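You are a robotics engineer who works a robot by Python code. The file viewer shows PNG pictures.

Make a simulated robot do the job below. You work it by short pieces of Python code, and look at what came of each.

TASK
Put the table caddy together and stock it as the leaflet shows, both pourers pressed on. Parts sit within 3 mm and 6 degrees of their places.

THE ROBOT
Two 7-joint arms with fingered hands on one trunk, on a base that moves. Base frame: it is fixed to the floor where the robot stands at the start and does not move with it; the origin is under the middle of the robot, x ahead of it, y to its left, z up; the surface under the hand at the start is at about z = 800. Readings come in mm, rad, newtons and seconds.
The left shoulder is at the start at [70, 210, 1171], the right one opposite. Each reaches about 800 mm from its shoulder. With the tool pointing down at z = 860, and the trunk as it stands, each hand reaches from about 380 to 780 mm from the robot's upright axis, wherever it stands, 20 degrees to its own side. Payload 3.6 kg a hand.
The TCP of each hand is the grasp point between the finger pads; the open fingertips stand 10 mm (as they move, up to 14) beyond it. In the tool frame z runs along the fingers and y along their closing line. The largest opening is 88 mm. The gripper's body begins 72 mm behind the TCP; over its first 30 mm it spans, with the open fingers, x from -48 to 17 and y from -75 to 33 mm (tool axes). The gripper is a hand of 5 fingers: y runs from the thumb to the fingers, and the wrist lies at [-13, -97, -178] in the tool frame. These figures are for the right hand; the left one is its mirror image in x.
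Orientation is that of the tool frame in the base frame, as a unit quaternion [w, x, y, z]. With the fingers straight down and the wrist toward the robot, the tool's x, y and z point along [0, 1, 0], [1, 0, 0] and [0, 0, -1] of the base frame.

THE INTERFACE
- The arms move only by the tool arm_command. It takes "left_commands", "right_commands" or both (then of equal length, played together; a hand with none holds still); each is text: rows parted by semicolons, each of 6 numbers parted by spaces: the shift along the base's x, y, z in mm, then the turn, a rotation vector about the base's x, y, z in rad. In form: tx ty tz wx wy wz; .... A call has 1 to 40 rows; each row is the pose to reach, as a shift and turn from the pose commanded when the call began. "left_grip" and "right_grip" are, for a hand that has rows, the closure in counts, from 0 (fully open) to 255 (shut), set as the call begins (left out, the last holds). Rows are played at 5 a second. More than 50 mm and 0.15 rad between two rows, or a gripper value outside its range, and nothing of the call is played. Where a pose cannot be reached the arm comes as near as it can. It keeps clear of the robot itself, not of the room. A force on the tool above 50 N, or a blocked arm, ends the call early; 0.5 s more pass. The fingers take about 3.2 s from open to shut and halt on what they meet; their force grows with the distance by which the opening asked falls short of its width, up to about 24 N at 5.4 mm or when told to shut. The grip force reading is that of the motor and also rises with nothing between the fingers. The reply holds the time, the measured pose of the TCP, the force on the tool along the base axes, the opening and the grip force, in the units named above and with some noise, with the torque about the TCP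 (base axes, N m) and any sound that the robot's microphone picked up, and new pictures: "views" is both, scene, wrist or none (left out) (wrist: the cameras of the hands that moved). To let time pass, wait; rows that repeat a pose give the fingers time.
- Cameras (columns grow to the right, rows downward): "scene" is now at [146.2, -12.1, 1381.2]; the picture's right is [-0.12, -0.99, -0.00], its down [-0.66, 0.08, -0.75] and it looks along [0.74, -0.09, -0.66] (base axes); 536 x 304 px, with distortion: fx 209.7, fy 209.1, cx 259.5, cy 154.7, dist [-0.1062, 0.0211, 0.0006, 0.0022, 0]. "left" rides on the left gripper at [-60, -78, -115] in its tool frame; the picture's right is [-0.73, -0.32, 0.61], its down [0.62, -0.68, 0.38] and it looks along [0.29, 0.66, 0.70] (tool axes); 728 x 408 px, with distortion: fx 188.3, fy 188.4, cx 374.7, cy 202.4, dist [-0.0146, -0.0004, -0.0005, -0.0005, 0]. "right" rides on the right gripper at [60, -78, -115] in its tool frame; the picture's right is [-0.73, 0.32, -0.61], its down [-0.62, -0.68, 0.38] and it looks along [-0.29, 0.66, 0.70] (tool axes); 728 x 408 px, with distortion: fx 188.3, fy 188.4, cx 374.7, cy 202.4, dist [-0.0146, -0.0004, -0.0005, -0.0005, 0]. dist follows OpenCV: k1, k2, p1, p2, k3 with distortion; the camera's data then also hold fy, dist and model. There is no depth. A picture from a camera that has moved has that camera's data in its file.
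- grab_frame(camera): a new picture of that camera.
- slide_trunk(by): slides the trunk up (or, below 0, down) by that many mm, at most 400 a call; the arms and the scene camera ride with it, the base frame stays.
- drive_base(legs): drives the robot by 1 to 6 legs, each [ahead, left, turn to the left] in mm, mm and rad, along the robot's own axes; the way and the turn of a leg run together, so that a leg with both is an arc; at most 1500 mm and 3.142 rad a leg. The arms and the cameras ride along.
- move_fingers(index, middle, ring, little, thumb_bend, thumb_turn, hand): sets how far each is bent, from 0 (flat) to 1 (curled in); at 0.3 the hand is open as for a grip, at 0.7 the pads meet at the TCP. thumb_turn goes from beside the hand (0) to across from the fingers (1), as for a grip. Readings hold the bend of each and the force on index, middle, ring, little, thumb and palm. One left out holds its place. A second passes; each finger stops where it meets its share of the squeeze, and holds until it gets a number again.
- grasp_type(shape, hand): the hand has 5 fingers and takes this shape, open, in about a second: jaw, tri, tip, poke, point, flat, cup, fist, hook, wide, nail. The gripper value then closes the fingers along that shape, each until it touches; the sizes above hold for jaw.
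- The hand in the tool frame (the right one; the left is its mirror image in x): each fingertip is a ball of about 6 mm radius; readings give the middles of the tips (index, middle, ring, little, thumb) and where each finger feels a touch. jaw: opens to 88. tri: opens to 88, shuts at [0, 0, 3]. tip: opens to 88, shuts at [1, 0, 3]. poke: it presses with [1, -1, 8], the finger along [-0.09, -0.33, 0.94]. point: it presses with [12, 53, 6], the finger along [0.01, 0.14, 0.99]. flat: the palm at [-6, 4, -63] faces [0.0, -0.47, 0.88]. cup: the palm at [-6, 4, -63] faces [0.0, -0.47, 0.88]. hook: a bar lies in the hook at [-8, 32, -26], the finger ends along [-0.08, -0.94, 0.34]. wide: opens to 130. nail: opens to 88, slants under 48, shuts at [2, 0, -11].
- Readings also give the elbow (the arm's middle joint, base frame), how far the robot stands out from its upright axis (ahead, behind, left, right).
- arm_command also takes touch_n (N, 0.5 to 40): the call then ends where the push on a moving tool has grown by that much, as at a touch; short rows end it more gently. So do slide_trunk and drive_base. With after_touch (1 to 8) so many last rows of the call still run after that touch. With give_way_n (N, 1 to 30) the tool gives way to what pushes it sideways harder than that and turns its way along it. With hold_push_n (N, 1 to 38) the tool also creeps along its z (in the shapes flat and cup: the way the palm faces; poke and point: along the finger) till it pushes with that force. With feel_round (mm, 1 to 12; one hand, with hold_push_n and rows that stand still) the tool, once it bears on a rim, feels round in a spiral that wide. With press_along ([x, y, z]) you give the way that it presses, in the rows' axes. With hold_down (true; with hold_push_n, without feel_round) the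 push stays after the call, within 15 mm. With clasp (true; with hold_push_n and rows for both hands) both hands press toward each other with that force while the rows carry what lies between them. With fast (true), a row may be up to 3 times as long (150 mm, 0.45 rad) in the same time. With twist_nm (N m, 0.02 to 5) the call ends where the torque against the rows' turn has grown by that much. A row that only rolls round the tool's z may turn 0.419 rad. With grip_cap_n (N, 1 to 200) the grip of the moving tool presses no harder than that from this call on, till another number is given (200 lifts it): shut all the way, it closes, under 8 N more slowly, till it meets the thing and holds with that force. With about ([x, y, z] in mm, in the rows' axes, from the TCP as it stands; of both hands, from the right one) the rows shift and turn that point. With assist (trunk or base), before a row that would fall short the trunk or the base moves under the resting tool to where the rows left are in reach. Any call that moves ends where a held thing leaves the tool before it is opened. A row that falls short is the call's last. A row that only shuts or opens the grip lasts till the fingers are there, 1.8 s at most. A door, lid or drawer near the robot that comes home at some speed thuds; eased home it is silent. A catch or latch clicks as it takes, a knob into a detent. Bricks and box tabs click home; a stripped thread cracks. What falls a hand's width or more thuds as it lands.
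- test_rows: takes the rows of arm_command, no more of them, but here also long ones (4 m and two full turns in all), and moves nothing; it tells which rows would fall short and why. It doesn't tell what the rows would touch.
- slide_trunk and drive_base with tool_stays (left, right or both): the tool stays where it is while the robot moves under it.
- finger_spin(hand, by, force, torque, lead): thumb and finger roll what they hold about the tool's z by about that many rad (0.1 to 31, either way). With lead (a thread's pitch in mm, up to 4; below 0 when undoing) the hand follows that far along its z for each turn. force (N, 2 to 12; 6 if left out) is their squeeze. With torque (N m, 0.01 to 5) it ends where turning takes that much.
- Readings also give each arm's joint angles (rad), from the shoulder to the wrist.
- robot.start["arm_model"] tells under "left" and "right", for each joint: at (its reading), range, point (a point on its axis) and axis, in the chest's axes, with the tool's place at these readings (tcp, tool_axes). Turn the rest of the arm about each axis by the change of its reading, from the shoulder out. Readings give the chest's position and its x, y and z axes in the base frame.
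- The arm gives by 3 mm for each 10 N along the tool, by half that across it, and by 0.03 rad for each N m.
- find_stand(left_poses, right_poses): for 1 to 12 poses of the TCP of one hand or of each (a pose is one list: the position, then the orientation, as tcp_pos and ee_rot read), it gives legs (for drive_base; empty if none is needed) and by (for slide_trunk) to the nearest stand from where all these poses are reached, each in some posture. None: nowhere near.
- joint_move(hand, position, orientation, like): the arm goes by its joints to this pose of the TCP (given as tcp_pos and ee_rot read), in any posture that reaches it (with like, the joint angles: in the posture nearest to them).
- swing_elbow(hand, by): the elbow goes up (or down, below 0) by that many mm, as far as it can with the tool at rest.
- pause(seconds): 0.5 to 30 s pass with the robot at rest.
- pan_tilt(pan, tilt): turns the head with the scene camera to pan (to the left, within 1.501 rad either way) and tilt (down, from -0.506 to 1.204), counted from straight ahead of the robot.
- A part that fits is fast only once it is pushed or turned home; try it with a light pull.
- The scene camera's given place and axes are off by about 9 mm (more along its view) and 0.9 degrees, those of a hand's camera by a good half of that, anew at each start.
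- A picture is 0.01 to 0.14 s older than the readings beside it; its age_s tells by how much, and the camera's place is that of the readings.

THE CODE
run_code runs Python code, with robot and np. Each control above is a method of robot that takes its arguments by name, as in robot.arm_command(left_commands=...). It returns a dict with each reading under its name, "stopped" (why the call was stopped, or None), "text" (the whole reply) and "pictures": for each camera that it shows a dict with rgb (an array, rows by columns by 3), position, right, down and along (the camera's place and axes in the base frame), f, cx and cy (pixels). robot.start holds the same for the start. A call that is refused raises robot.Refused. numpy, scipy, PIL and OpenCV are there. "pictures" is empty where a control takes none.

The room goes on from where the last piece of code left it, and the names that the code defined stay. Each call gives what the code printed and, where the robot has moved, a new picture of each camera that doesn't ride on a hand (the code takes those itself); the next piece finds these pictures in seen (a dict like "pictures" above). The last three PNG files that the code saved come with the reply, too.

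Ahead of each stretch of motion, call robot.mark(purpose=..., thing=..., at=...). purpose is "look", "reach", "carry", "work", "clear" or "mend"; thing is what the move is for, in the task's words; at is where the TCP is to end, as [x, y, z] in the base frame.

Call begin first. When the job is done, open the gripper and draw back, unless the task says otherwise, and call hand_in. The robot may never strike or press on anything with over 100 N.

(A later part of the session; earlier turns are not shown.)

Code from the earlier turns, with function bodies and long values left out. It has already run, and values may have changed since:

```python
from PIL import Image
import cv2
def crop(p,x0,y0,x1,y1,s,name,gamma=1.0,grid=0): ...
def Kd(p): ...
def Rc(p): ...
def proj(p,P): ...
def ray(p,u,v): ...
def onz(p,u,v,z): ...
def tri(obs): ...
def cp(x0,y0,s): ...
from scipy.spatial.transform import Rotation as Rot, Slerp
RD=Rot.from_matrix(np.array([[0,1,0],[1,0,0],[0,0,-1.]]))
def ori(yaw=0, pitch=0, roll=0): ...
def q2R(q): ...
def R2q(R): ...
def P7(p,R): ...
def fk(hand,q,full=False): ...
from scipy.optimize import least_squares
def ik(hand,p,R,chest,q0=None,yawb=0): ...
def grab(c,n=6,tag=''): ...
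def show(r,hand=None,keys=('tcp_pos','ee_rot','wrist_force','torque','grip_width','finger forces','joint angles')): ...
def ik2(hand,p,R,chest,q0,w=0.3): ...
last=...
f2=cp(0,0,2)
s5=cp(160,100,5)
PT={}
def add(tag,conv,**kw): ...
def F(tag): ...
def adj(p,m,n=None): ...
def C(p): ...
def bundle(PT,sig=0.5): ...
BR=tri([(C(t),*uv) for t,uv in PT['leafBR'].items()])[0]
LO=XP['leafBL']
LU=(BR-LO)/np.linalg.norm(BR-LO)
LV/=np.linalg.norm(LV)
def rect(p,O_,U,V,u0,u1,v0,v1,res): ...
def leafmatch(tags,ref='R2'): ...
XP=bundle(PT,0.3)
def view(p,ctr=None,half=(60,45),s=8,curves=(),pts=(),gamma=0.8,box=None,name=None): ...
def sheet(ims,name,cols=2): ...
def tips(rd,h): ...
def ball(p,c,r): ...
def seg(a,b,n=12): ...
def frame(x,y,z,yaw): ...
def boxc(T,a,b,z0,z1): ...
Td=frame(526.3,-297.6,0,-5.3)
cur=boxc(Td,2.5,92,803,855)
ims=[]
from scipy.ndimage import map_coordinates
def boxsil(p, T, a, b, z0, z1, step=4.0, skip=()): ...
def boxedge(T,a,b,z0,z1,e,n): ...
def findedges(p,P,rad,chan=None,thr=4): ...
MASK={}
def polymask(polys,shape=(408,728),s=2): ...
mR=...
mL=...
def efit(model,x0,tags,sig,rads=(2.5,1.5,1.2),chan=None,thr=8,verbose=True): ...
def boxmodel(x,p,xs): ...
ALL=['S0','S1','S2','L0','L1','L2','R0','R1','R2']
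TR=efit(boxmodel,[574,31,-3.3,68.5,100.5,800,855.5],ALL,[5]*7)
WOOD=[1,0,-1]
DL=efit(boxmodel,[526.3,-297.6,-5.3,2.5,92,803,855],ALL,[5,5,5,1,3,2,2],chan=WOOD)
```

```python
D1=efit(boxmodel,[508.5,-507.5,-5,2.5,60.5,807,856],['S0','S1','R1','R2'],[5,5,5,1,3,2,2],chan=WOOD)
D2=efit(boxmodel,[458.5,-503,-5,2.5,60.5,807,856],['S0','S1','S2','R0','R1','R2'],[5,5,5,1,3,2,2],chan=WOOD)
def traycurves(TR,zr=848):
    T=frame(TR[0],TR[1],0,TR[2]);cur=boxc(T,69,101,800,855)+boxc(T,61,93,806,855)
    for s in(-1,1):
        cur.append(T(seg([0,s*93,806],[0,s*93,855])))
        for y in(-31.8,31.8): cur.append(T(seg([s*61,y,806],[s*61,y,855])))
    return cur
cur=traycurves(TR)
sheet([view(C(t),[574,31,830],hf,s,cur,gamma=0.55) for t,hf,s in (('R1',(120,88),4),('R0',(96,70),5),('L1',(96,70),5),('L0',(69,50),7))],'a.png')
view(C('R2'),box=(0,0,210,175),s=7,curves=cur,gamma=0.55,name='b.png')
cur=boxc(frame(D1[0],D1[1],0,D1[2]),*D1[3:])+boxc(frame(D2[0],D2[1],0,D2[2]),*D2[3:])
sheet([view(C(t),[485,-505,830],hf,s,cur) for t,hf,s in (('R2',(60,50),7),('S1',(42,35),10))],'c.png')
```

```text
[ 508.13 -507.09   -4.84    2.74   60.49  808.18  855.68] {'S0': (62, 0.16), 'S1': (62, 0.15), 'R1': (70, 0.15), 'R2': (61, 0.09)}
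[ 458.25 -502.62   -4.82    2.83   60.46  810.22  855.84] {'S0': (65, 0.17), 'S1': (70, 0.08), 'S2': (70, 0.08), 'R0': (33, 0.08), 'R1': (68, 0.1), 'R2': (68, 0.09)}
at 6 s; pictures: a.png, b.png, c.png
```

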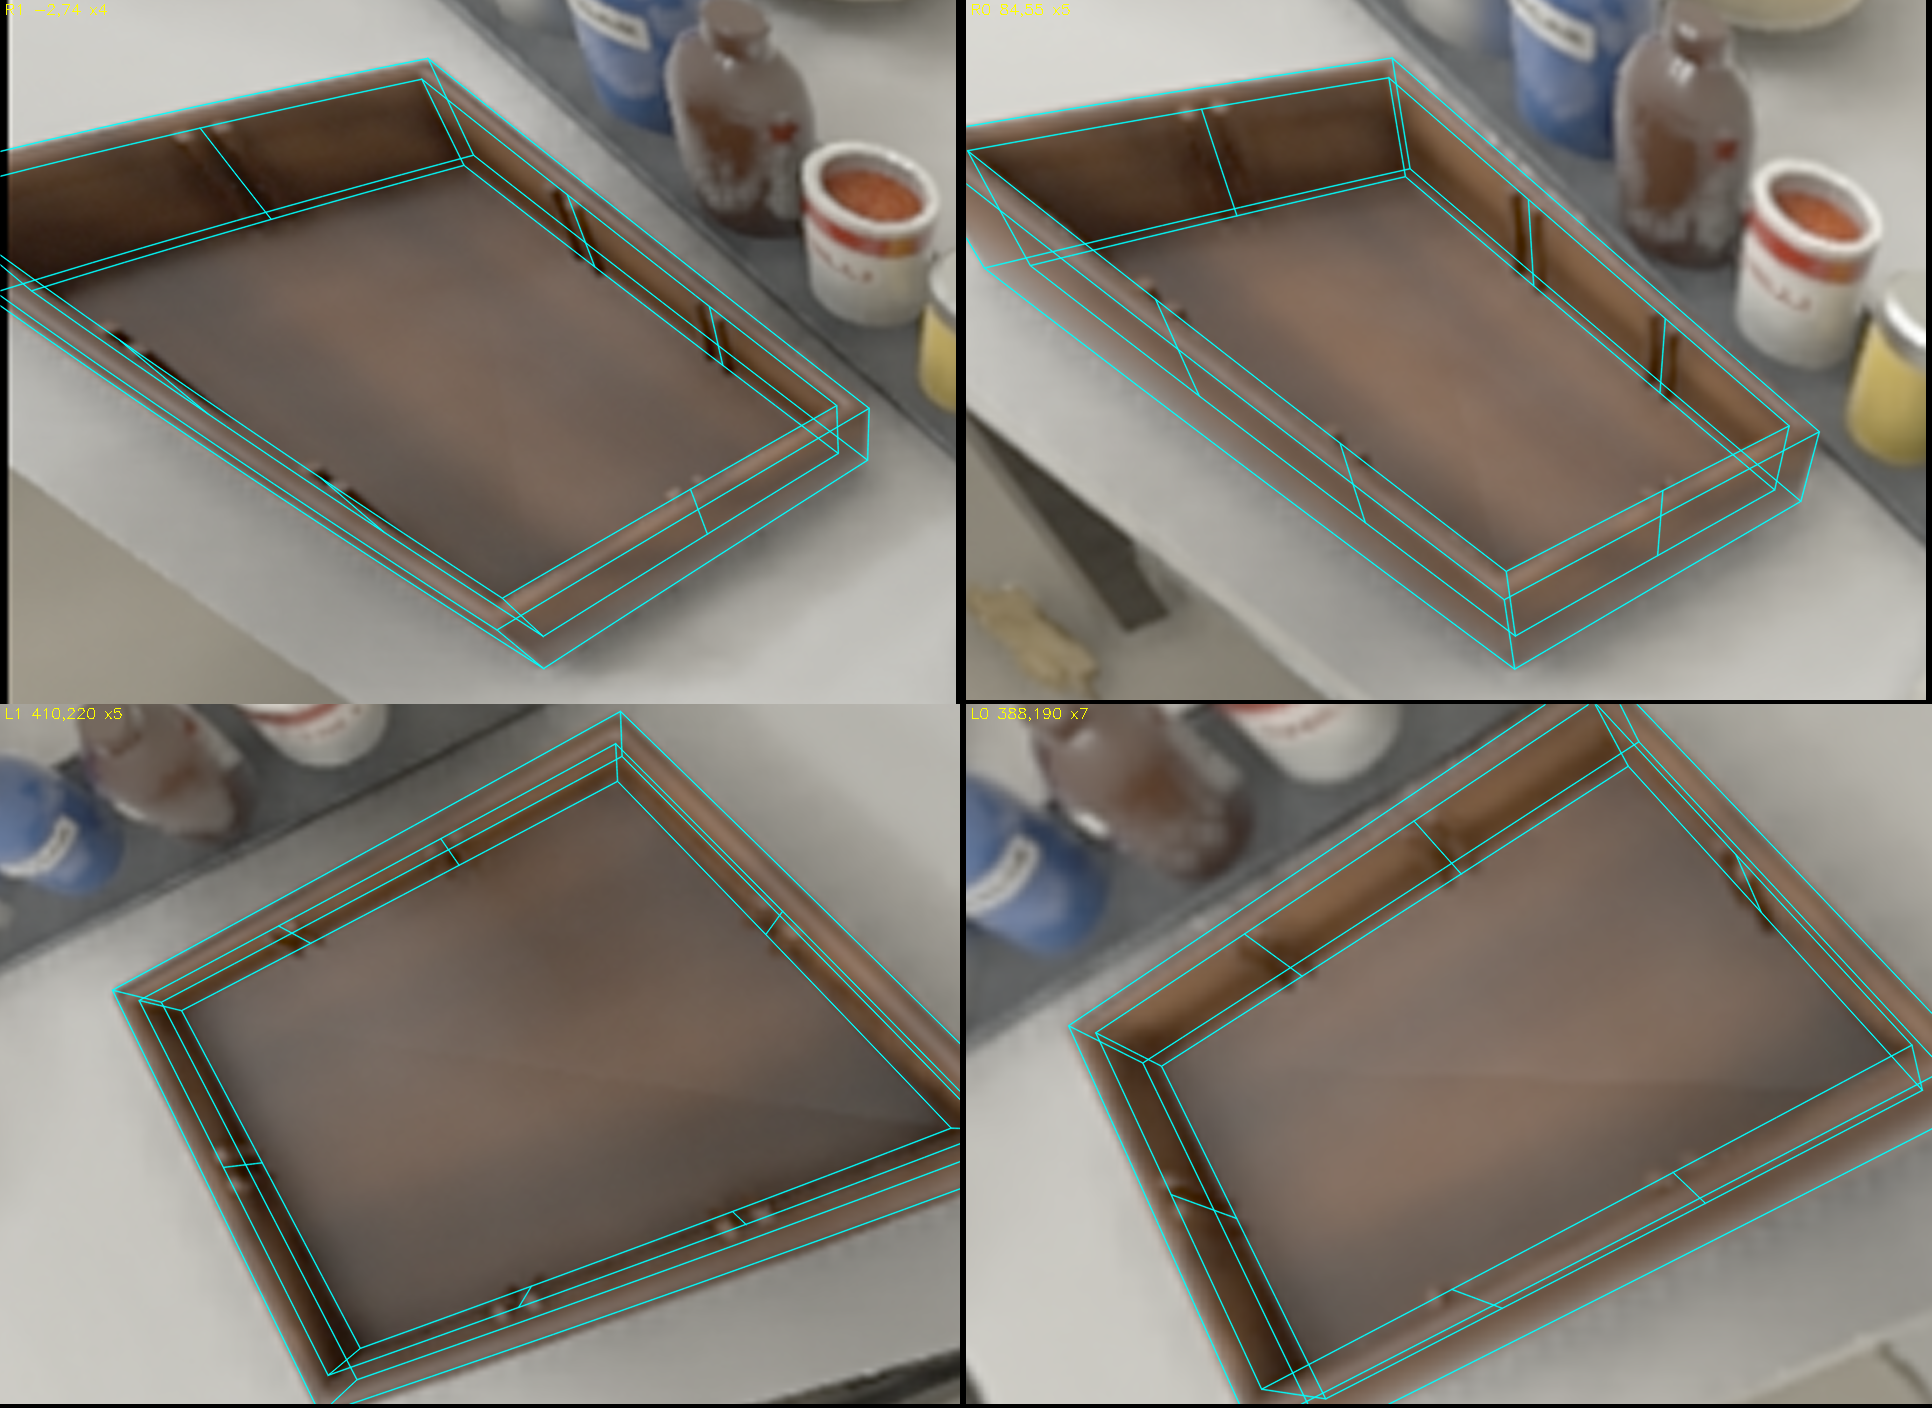

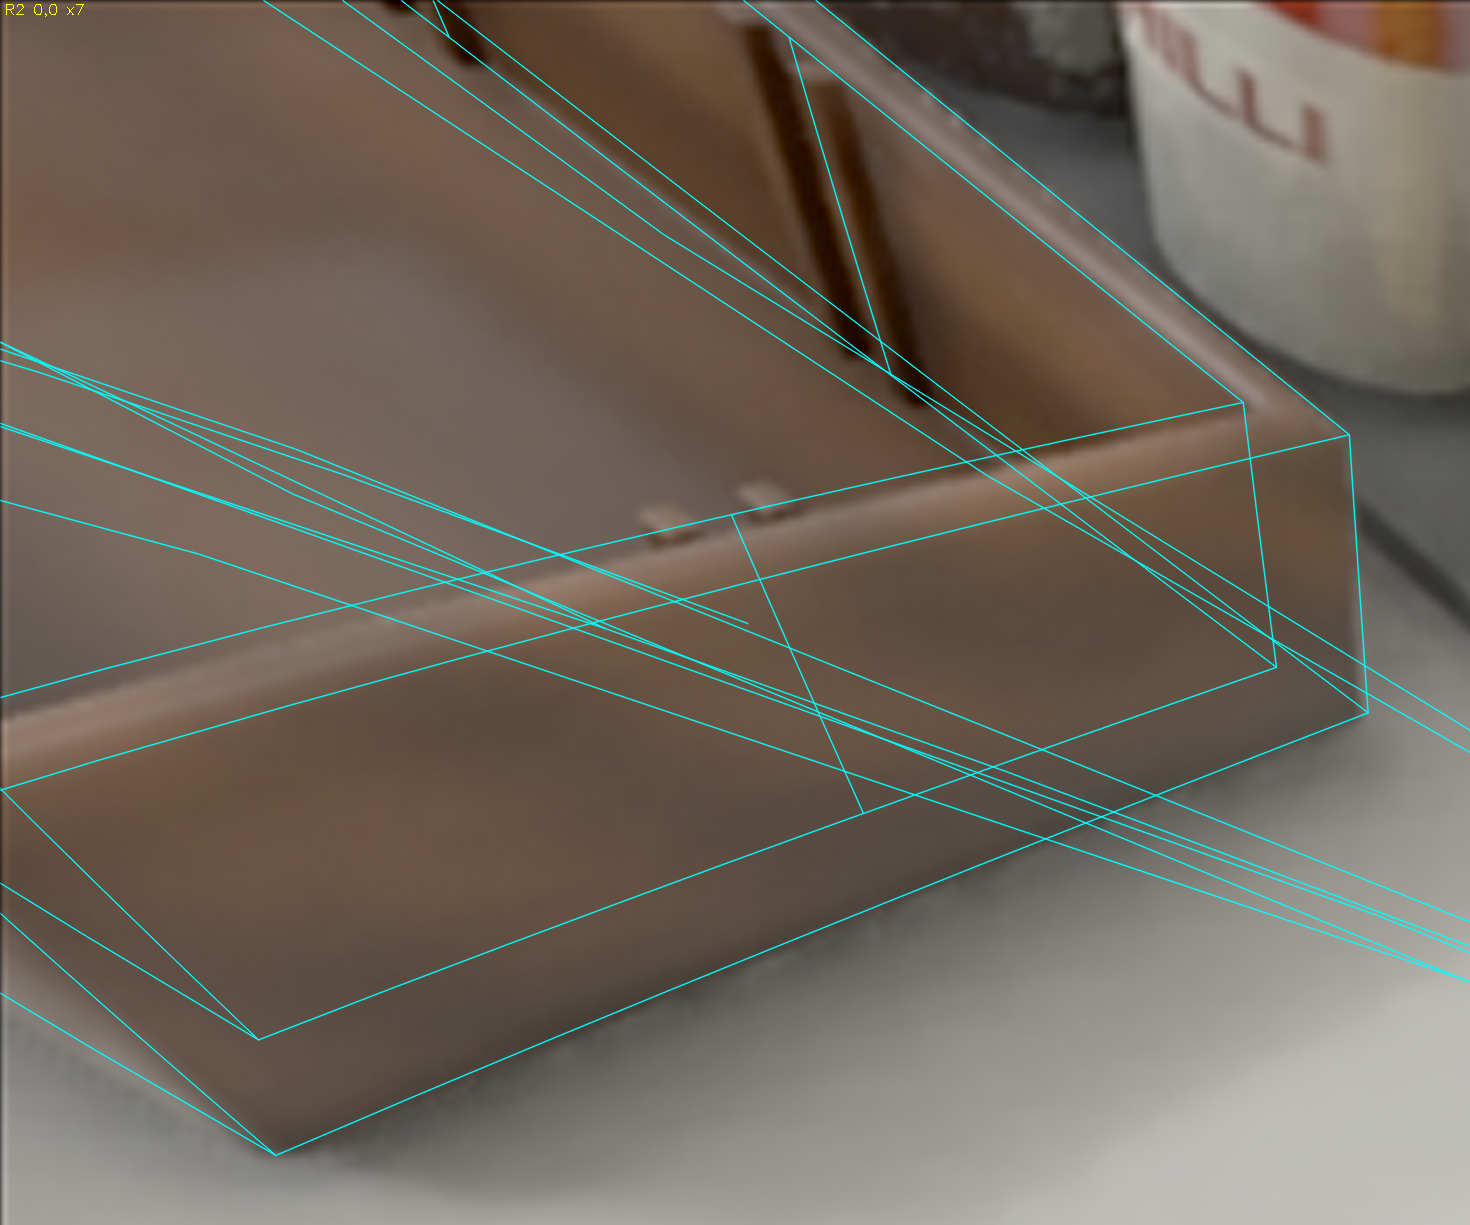

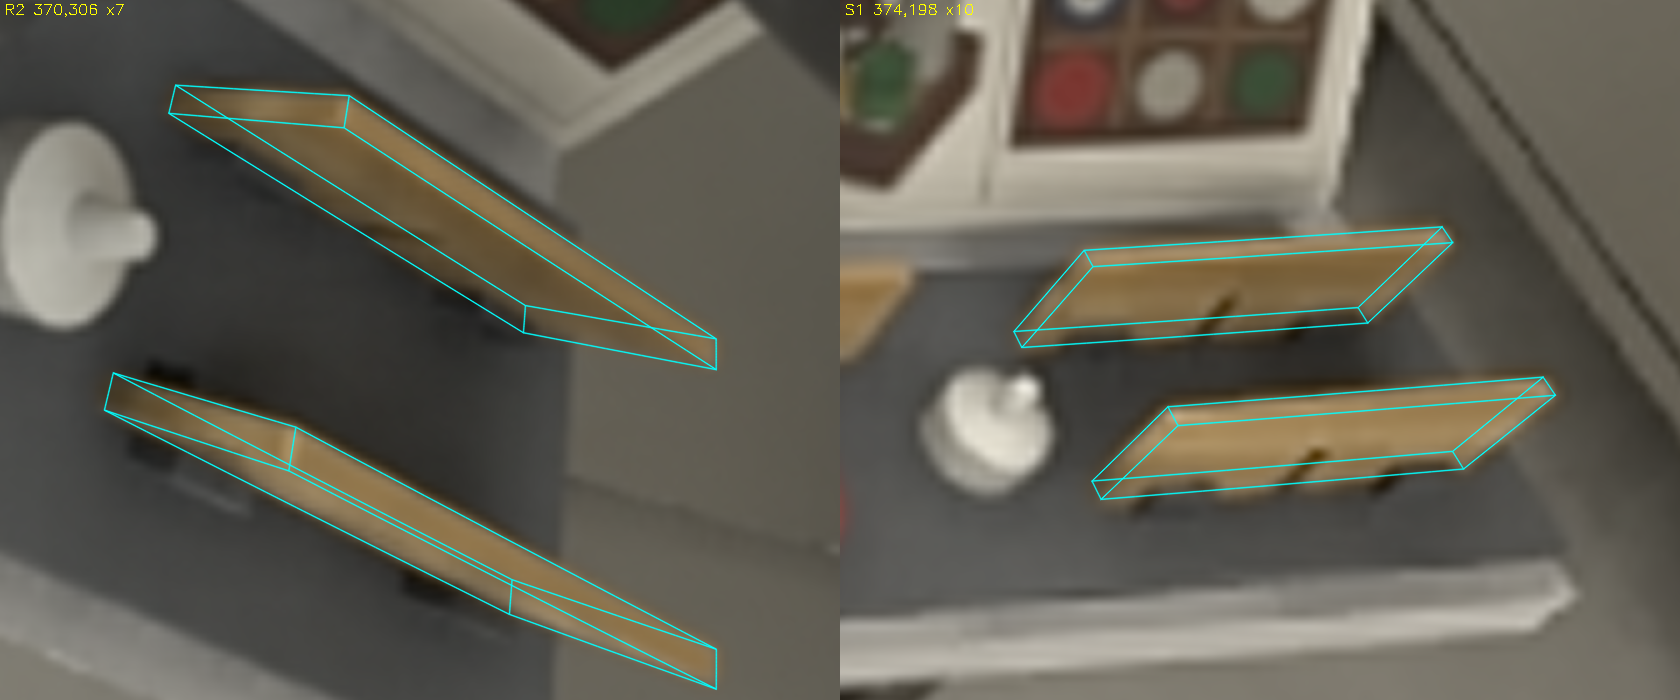

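```python
CMD={'right':(np.array([530,-306,930.]),ori(-5)),'left':(np.array([620.5,71.4,1134.]),ori(0))}
def meas(h,r=None):
    r=r or last; return np.array(r[h+'_tcp_pos'],float),q2R(r[h+'_ee_rot'])
def ypr(R):
    a=(R*RD.inv()).as_euler('ZYX',degrees=True); return np.array([a[0],-a[1],a[2]])
def cnt(w): return int(round(np.clip(255*(1-w/88),0,255)))
def path(h,wps,n=None,v=36.,w=0.11,blend=30.):
    # wps: list of (pos, Rot or None); rounded corners, eased ends
    p0,R0_=CMD[h];P=[p0];Rs=[R0_]
    for p,R in wps: P.append(np.array(p,float));Rs.append(Rs[-1] if R is None else R)
    P=np.array(P)
    d=[max(np.linalg.norm(P[i+1]-P[i]),(Rs[i+1]*Rs[i].inv()).magnitude()*v/w,1e-3) for i in range(len(wps))]
    s=np.r_[0,np.cumsum(d)];L=s[-1]
    rv=np.array([(R*R0_.inv()).as_rotvec() for R in Rs]);Y=np.c_[P-p0,rv]
    lin=lambda u:np.array([np.interp(u,s,Y[:,k]) for k in range(6)])
    def at(u):
        for i in range(1,len(s)-1):
            b=min(blend,d[i-1]/2,d[i]/2)
            if abs(u-s[i])<b:
                t=(u-s[i]+b)/(2*b);return (1-t)**2*lin(s[i]-b)+2*t*(1-t)*Y[i]+t*t*lin(s[i]+b)
        return lin(u)
    if n is None: n=int(np.ceil(L/v))+3
    k=np.arange(n)+.5;vel=np.minimum(1,np.minimum(k,n-k)/3.);u=np.cumsum(vel)/vel.sum()*L
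    return np.array([at(x) for x in u]),(P[-1],Rs[-1])
txt=lambda rows:'; '.join(' '.join(f'{x:.2f}' for x in r[:3])+' '+' '.join(f'{x:.5f}' for x in r[3:]) for r in rows)
def go(h,wps,n=None,grip=None,hold=0,v=36.,w=0.11,blend=30.,test=False,quiet=False,**kw):
    global last
    rows,end=path(h,wps,n,v,w,blend)
    if hold: rows=np.vstack([rows]+[rows[-1:]]*hold)
    a={h+'_commands':txt(rows)}
    if test: print(len(rows),robot.test_rows(**a)['text']);return
    if grip is not None: a[h+'_grip']=grip
    last=robot.arm_command(**a,**kw)
    CMD[h]=end
    if last['stopped'] or any(k in kw for k in('hold_push_n','give_way_n')): CMD[h]=meas(h)
    if not quiet: rep(h)
    return last
def rep(h):
    r=last;p,R=meas(h)
    print(h,'stopped:',r['stopped'],'t',r['time'],'pos',p,'ypr',ypr(R),'| cmd',CMD[h][0],ypr(CMD[h][1]))
    print('   ',{k[len(h)+1:]:v for k,v in r.items() if k.startswith(h+'_') and k[len(h)+1:] not in('tcp_pos','ee_rot')})
    ex={k:v for k,v in r.items() if not k.startswith(('left_','right_')) and k not in('pictures','text','stopped','time','stands out','chest axes','head pan, tilt','trunk travel left (down, up)','robot x, y, heading')}
    print('   ',ex)
robot.mark(purpose='reach',thing='long divider',at=[525.4,-299.5,842])
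last=robot.grasp_type(shape='tri',hand='right');rep('right')
go('right',[([525.4,-299.5,880],ori(-4.8)),([525.4,-299.5,842],None)],n=11,test=True)
```

```text
right stopped: None t 6.7 pos [ 529.9 -306.5  929.6] ypr [-5.11 -0.09  0.24] | cmd [ 530. -306.  930.] [-5. -0.  0.]
    {'wrist_force': [-0.2, -0.4, 0.4], 'torque': [0.0, 0.01, -0.03], 'grip_width': 86.3, 'finger_force': 0.1, 'shape': 'tri', 'bend': [0.31, 0.3, 0.92, 0.92, 0.3, 0.97], 'finger forces': [0.1, 0.0, 0.0, 0.0, 0.1, 0.0], 'fingertips': [[6.9, 48.8, 1.9], [-6.9, 50.1, 2.7], [-21.2, -6.4, -41.6], [-31.3, -8.1, -45.8], [-0.1, -50.3, 0.5]], 'joint angles': [0.684, 1.557, -0.932, 2.374, 0.803, -1.056, 1.121], 'elbow': [214.5, -502.5, 1162.2]}
    {'chest position': [117.5, 14.0, 1171.9]}
11 every row is in reach
right fingertips at the last pose, as now bent (base frame): [[575.0, -297.0, 840.0], [575.0, -311.0, 839.0], [518.0, -320.0, 884.0], [515.0, -330.0, 888.0], [476.0, -295.0, 841.0]]
at 7 s; pictures: scene
```

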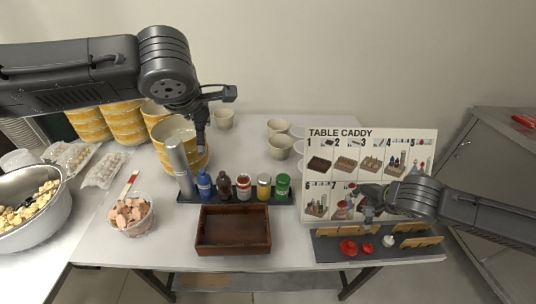

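```python
go('right',[([525.4,-299.5,880],ori(-4.8)),([525.4,-299.5,842],None)],n=11,grip=cnt(26))
S3=grab('scene',6,'S3');R3=grab('right',6,'R3')
cur=boxc(frame(DL[0],DL[1],0,DL[2]),*DL[3:])
ims=[]
for t,hf,s in (('R3',(140,100),5),('S3',(50,35),14)):
    p=C(t);tp=tips(p['read'],'right')
    ims.append(view(p,[525,-285,840],hf,s,cur+[ball(p,c,6) for c in tp],gamma=0.7))
sheet(ims,'a.png',1)
```

```text
right stopped: None t 9.3 pos [ 525.6 -298.3  844.1] ypr [-5.11 -0.09  0.24] | cmd [ 525.4 -299.5  842. ] [-4.8 -0.   0. ]
    {'wrist_force': [-0.2, 0.2, 0.6], 'torque': [0.01, 0.02, -0.03], 'grip_width': 26.0, 'finger_force': 0.0, 'shape': 'tri', 'bend': [0.59, 0.58, 0.95, 0.96, 0.59, 1.0], 'finger forces': [0.0, 0.1, 0.0, 0.0, 0.0, 0.0], 'fingertips': [[6.3, 17.9, 2.8], [-6.9, 18.9, 3.1], [-21.4, -6.3, -45.8], [-30.6, -7.2, -51.3], [-0.3, -19.9, 2.6]], 'joint angles': [0.52, 1.435, -1.051, 2.276, 0.478, -0.963, 1.262], 'elbow': [231.0, -497.1, 1121.7]}
    {"right joints allow a turn about the tool's z of": [0.349, -0.524], 'chest position': [117.5, 14.0, 1171.9]}
at 9 s; pictures: scene, a.png
```

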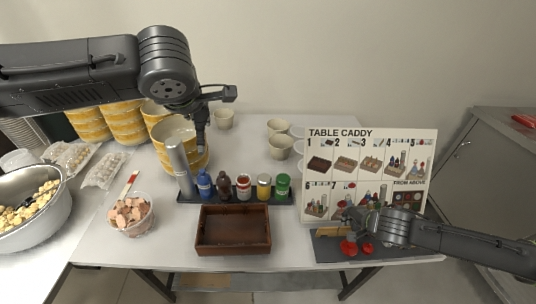

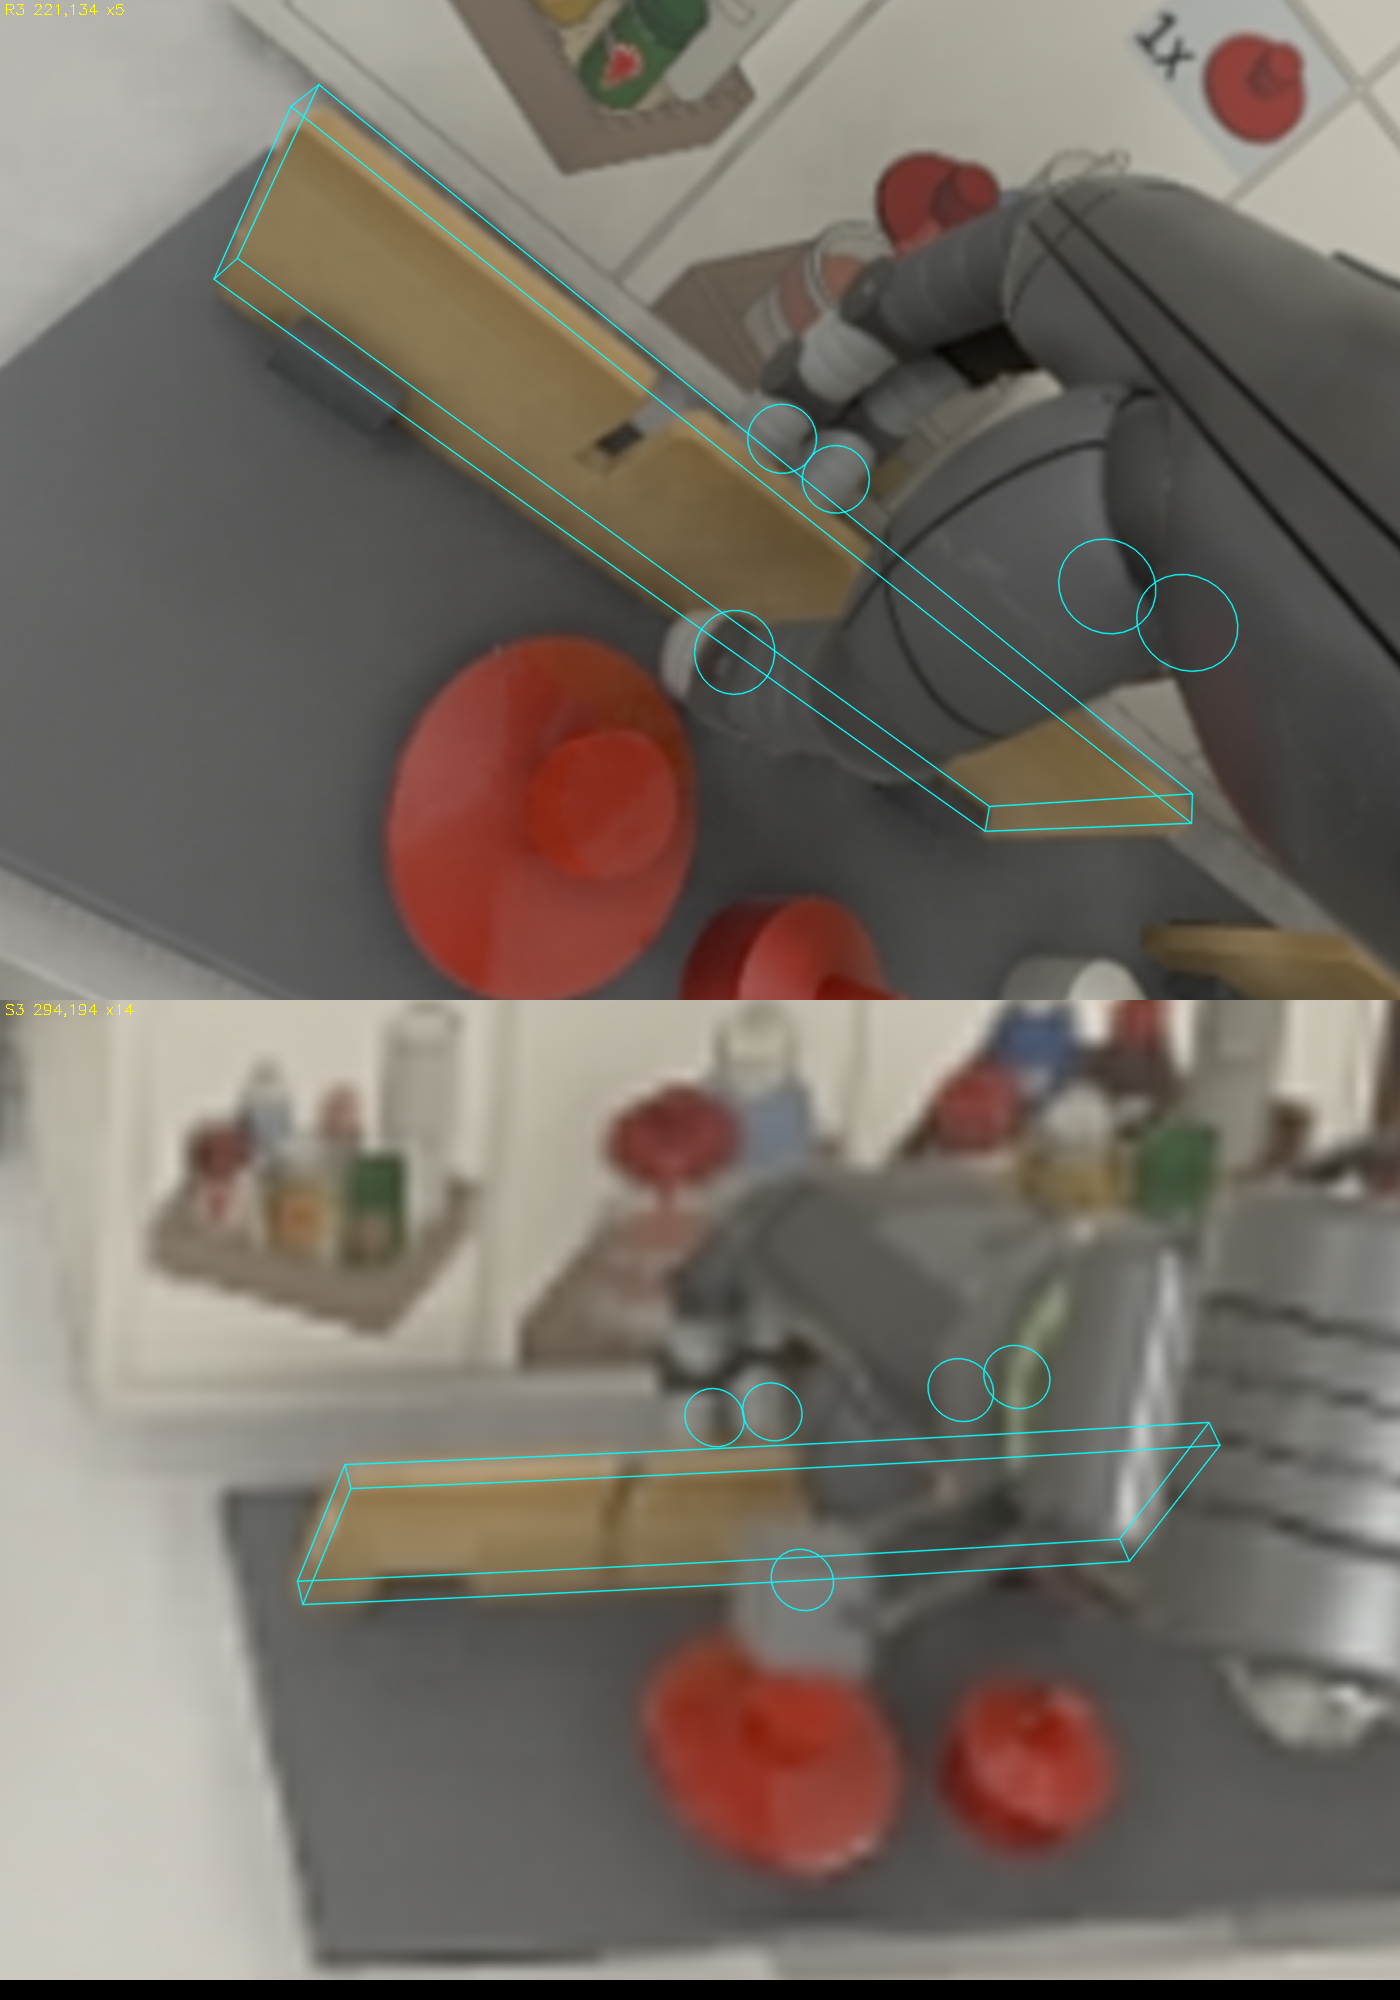

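```python
def shift(a,b,box):
    x0,y0,x1,y1=box;A=F(a)['rgb'].mean(2)[y0:y1,x0:x1].astype(np.float32);B=F(b)['rgb'].mean(2)[y0:y1,x0:x1].astype(np.float32)
    return cv2.findTransformECC(A,B,np.eye(2,3,dtype=np.float32),cv2.MOTION_TRANSLATION)[1][:,2]
L3=grab('left',6,'L3')
X=[574,31,830]
for a,b,box in(('S1','S2',(185,195,280,260)),('S2','S3',(185,195,280,260)),('L1','L2',(430,220,625,340)),('L2','L3',(430,220,625,340))):
    print(a,b,'seen',shift(a,b,box),'given',proj(F(b),X)[0]-proj(F(a),X)[0],F(a)['position'],F(b)['position'],(Rot.from_matrix(Rc(F(b)).T@Rc(F(a))).as_rotvec()*1000))
for p in (L3,R3):
    h=p['cam'];rd=p['read'];Rt=q2R(rd[h+'_ee_rot'])
    print(p['tag'],p['position'],rd[h+'_tcp_pos'],rd[h+'_ee_rot'],Rt.inv().apply(p['position']-rd[h+'_tcp_pos']),Rt.inv().apply(p['along']).round(4).tolist())
print(last['text'])
```

```text
S1 S2 seen [0.06 0.09] given [-0.08  0.02] [ 263.4    3.1 1381. ] [ 261.3    2.6 1382.9] [ 0.35 -1.47 -0.14]
S2 S3 seen [-0.01 -0.02] given [0.   0.02] [ 261.3    2.6 1382.9] [ 261.4    2.6 1382.9] [0.   0.03 0.  ]
L1 L2 seen [-0.44 -0.59] given [-0.83  0.62] [ 542.2   13.1 1247.5] [ 541.5   11.5 1248.5] [-0.49 -2.05  1.37]
L2 L3 seen [0.01 0.01] given [0.03 0.01] [ 541.5   11.5 1248.5] [ 541.5   11.5 1248.5] [ 0.07 -0.08 -0.05]
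L3 [ 541.5   11.5 1248.5] [619.9, 71.4, 1133.6] [-0.002, 0.707, 0.708, 0.0] [ -59.46  -78.81 -114.85] [0.2887, 0.657, 0.6964]
R3 [ 451.5 -233.2  958. ] [525.6, -298.3, 844.1] [-0.002, 0.738, 0.675, 0.001] [  58.72  -79.78 -113.53] [-0.2896, 0.6572, 0.6959]
time: 9.3
left_tcp_pos: [619.9, 71.4, 1133.6]
left_ee_rot: [-0.002, 0.707, 0.708, 0.0]
left_wrist_force: [-0.5, -0.2, 0.1]
left_torque: [0.0, -0.01, -0.03]
left_grip_width: 87.8
left_finger_force: 0.0
left_shape: jaw
left_bend: [0.3, 0.3, 0.3, 0.3, 0.3, 0.97]
left_finger forces: [0.1, 0.0, 0.1, 0.1, 0.0, 0.0]
left_fingertips: [[-4.4, 48.8, 1.2], [9.0, 49.6, 2.4], [22.9, 49.8, -0.2], [35.7, 48.0, -16.4], [-0.3, -50.4, 1.4]]
left_joint angles: [2.094, 0.553, -1.719, 1.927, 1.398, -1.41, 1.396]
left_elbow: [423.7, 361.8, 1306.8]
right_tcp_pos: [525.6, -298.3, 844.1]
right_ee_rot: [-0.002, 0.738, 0.675, 0.001]
right_wrist_force: [-0.2, 0.2, 0.6]
right_torque: [0.01, 0.02, -0.03]
right_grip_width: 26.0
right_finger_force: 0.0
right_shape: tri
right_bend: [0.59, 0.58, 0.95, 0.96, 0.59, 1.0]
right_finger forces: [0.0, 0.1, 0.0, 0.0, 0.0, 0.0]
right_fingertips: [[6.3, 17.9, 2.8], [-6.9, 18.9, 3.1], [-21.4, -6.3, -45.8], [-30.6, -7.2, -51.3], [-0.3, -19.9, 2.6]]
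right_joint angles: [0.52, 1.435, -1.051, 2.276, 0.478, -0.963, 1.262]
right_elbow: [231.0, -497.1, 1121.7]
right joints allow a turn about the tool's z of: [0.349, -0.524]
trunk travel left (down, up): [-708.0, 232.0]
robot x, y, heading: [114.1, 13.6, -0.0]
stands out: [568.0, 267.0, 408.0, 581.0]
chest position: [117.5, 14.0, 1171.9]
chest axes: [[1.0, 0.0001, -0.0023], [0.0, 1.0, 0.001], [0.0023, -0.001, 1.0]]
head pan, tilt: [-0.117, 0.721]
at 9 s; pictures: none, as the robot has not moved
```

```python
def stay(h,grip,n=1,**kw):
    global last
    last=robot.arm_command(**{h+'_commands':'; '.join(['0 0 0 0 0 0']*n),h+'_grip':grip},**kw);rep(h)
    if last['stopped']: CMD[h]=meas(h)
stay('right',255)
R4=grab('right',6,'R4')
sheet([view(C(t),box=(220,130,500,330),s=5,gamma=0.7) for t in('R3','R4')],'a.png',1)
```

```text
right stopped: None t 11.7 pos [ 525.8 -298.3  844. ] ypr [-4.94 -0.17  0.15] | cmd [ 525.4 -299.5  842. ] [-4.8 -0.   0. ]
    {'wrist_force': [1.1, -0.5, 0.3], 'mean force': [0.02, -0.05, 0.16], 'torque': [-0.03, -0.02, -0.07], 'grip_width': 0.3, 'finger_force': 23.9, 'shape': 'tri', 'bend': [0.7, 0.7, 1.0, 1.0, 0.7, 1.0], 'finger forces': [13.2, 10.1, 0.0, 0.0, 23.1, 0.1], 'fingertips': [[8.6, 5.9, 3.6], [-6.9, 5.8, 2.3], [-20.8, -6.1, -53.5], [-30.2, -6.8, -56.9], [1.1, -5.0, 1.1]], 'touch': [[9.3, 3.1, 2.5], [-7.3, 3.6, 3.0], None, None, [0.7, -1.4, 2.2]], 'joint angles': [0.52, 1.435, -1.051, 2.276, 0.48, -0.96, 1.257], 'elbow': [231.0, -497.1, 1121.7]}
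    {"right joints allow a turn about the tool's z of": [0.349, -0.524], 'chest position': [117.6, 14.0, 1171.9]}
at 12 s; pictures: scene, a.png
```

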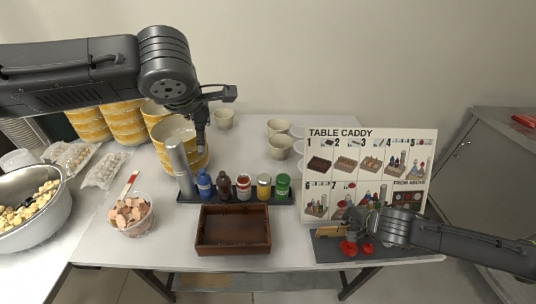

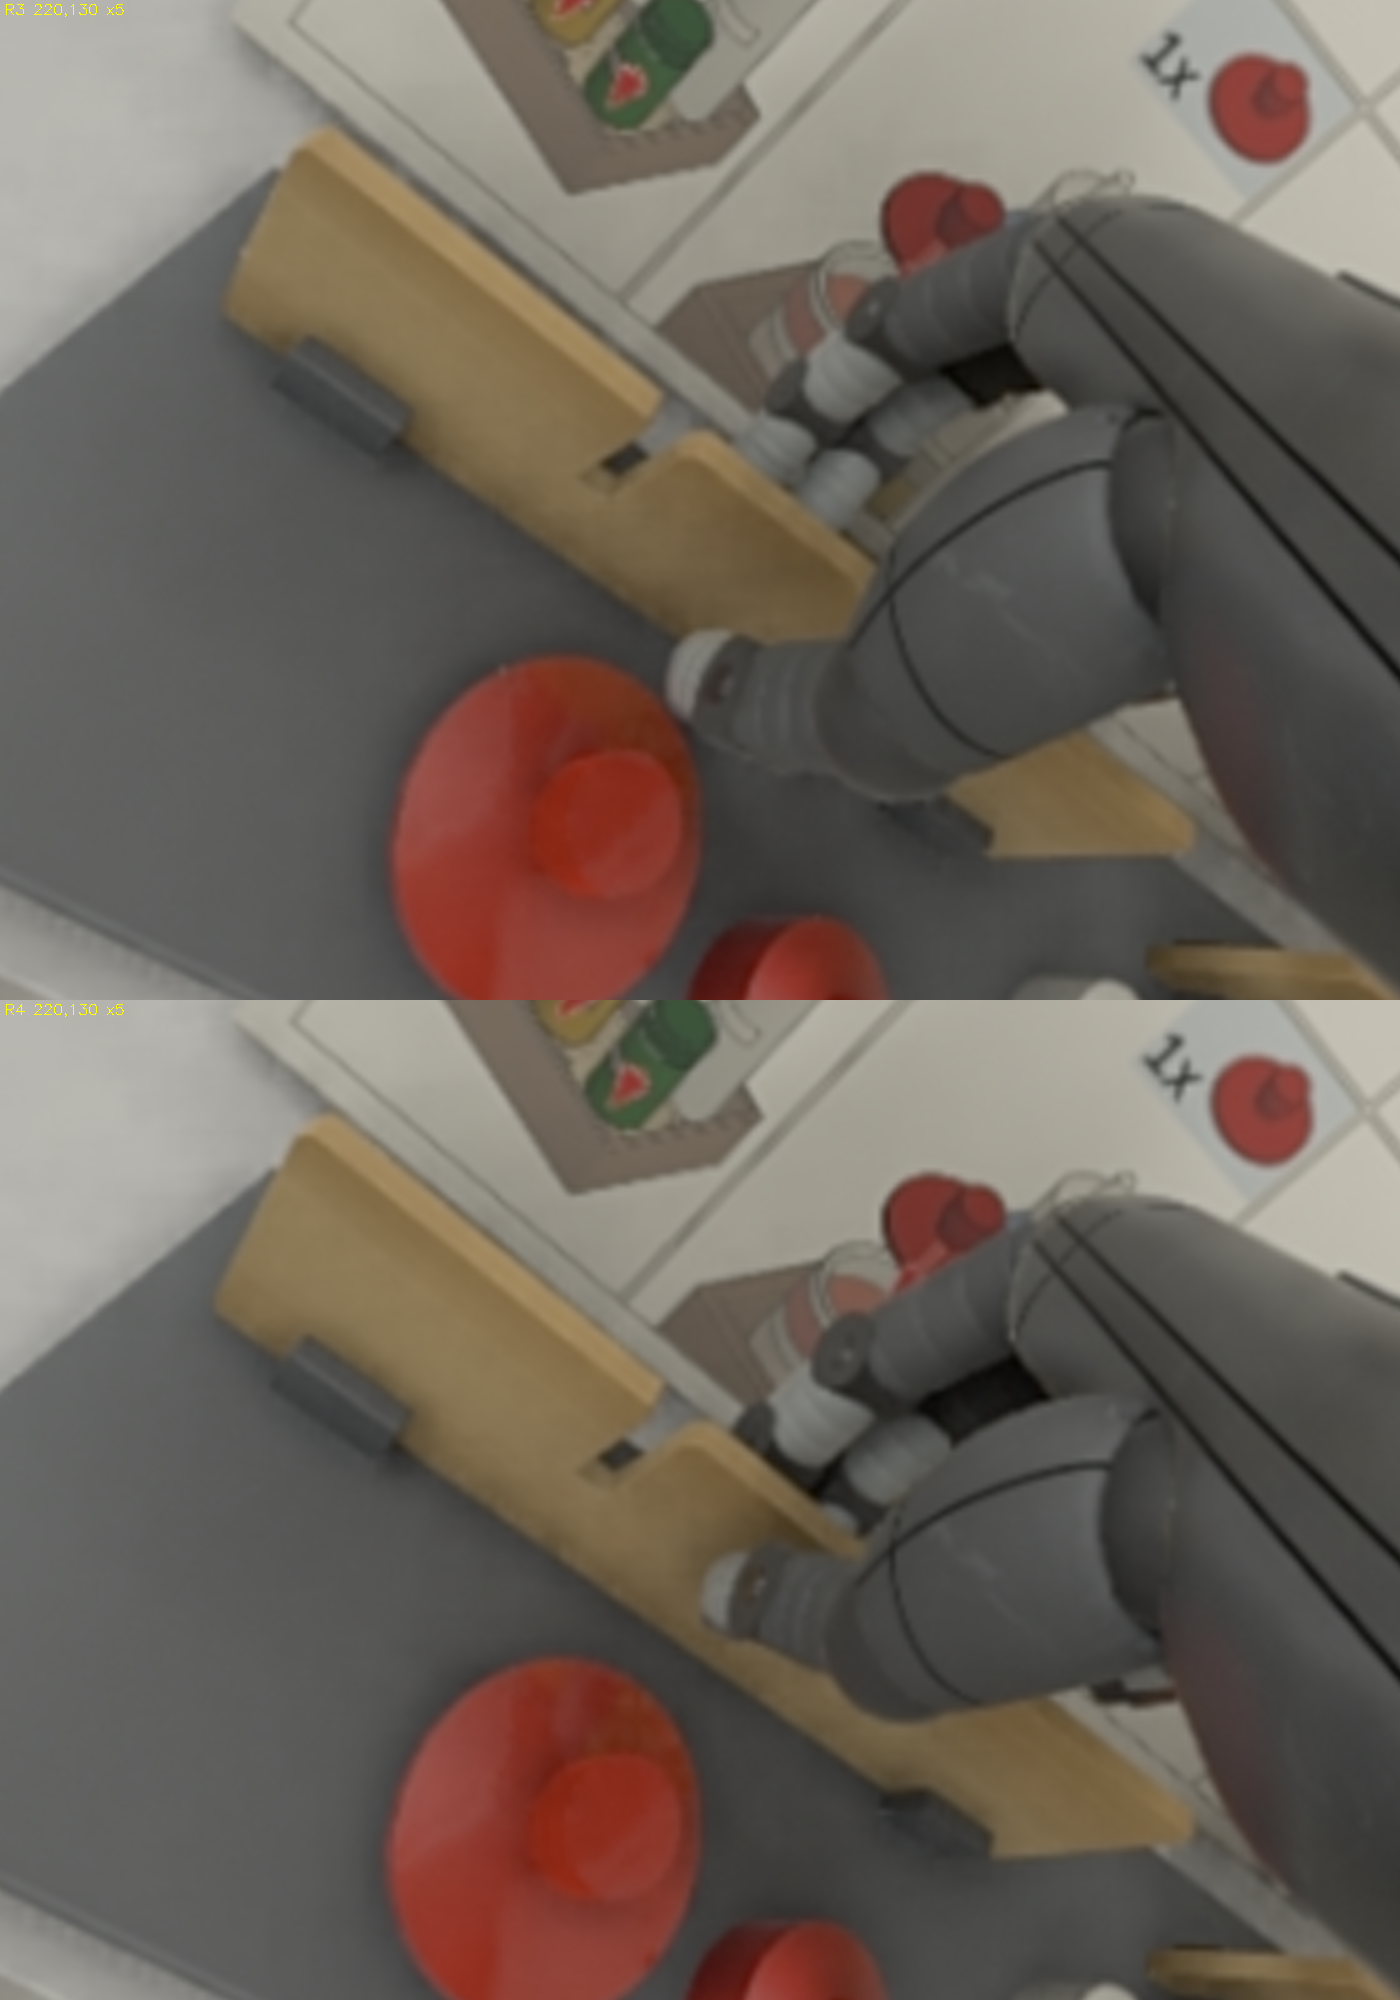

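```python
def go2(wl,wr,n,gl=None,gr=None,test=False,blend=30.,**kw):
    global last
    rl,el=path('left',wl,n,blend=blend);rr,er=path('right',wr,n,blend=blend)
    a=dict(left_commands=txt(rl),right_commands=txt(rr))
    if test: print(robot.test_rows(**a)['text']);return
    if gl is not None:a['left_grip']=gl
    if gr is not None:a['right_grip']=gr
    last=robot.arm_command(**a,**kw);CMD['left']=el;CMD['right']=er
    if last['stopped']:
        for h in CMD: CMD[h]=meas(h)
    rep('left');rep('right')
wl=[([615,230,1110],ori(-30)),([625,270,1005],ori(-45))]
wr=[([525.4,-299.5,925],None),([565,-30,930],ori(-3.4)),([574,29.6,904],None)]
go2(wl,wr,17,test=True)
```

```text
every row is in reach
left fingertips at the last pose, as now bent (base frame): [[654.0, 233.0, 1003.0], [665.0, 242.0, 1002.0], [675.0, 252.0, 1005.0], [682.0, 262.0, 1021.0], [588.0, 306.0, 1005.0]]
right fingertips at the last pose, as now bent (base frame): [[581.0, 38.0, 901.0], [580.0, 22.0, 901.0], [567.0, 9.0, 957.0], [565.0, 0.0, 961.0], [569.0, 31.0, 902.0]]
at 12 s; pictures: scene
```

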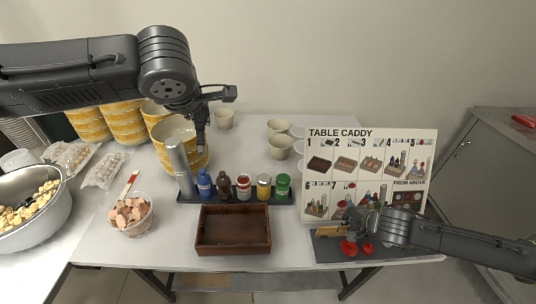

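```python
robot.mark(purpose='carry',thing='long divider',at=[574,30,846])
go2(wl,wr,17)
S5=grab('scene',8,'S5');R5=grab('right',8,'R5');L5=grab('left',8,'L5')
view(C('R5'),box=(130,60,560,408),s=4,gamma=0.6,name='a.png')
view(C('L5'),[574,31,860],(130,100),6,gamma=0.6,name='b.png')
view(C('S5'),[574,31,860],(70,50),10,gamma=0.7,name='c.png');
```

```text
left stopped: None t 16.7 pos [ 622.3  270.6 1005. ] ypr [-44.72   0.15   0.06] | cmd [ 625.  270. 1005.] [-45.  -0.   0.]
    {'wrist_force': [-0.5, -1.1, 0.0], 'torque': [-0.02, -0.01, 0.03], 'grip_width': 87.8, 'finger_force': 0.0, 'shape': 'jaw', 'bend': [0.3, 0.3, 0.3, 0.3, 0.3, 0.97], 'finger forces': [0.1, 0.1, 0.1, 0.0, 0.0, 0.0], 'fingertips': [[-4.4, 48.8, 1.2], [9.0, 49.6, 2.4], [22.9, 49.8, -0.2], [35.7, 48.0, -16.4], [-0.3, -50.4, 1.4]], 'joint angles': [1.85, 1.222, -1.866, 1.908, 1.735, -0.864, -0.145], 'elbow': [314.4, 500.8, 1201.4]}
    {"left joints allow a turn about the tool's z of": [1.222, -2.269], "right joints allow a turn about the tool's z of": [1.571, -1.222], 'chest position': [118.6, 16.4, 1172.0]}
right stopped: None t 16.7 pos [574.5  29.9 903.9] ypr [-3.16  0.08  0.08] | cmd [574.   29.6 904. ] [-3.4 -0.   0. ]
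    {'wrist_force': [-0.8, 0.4, -0.7], 'torque': [-0.02, -0.04, -0.02], 'grip_width': 0.5, 'finger_force': 23.2, 'shape': 'tri', 'bend': [0.7, 0.7, 1.0, 1.0, 0.7, 1.0], 'finger forces': [11.1, 11.1, 0.1, 0.1, 22.3, 0.1], 'fingertips': [[7.2, 6.3, 3.6], [-6.0, 5.6, 2.7], [-21.2, -3.3, -54.8], [-31.3, -5.1, -59.5], [1.1, -5.0, 1.1]], 'touch': [[8.1, 2.9, 2.6], [-5.9, 3.3, 2.9], None, None, [0.7, -1.9, 2.4]], 'joint angles': [1.838, 0.185, -2.131, 2.005, 0.941, -1.246, 2.093], 'elbow': [485.0, -227.0, 1236.1]}
    {"left joints allow a turn about the tool's z of": [1.222, -2.269], "right joints allow a turn about the tool's z of": [1.571, -1.222], 'chest position': [118.6, 16.4, 1172.0]}
at 17 s; pictures: scene, a.png, b.png, c.png
```

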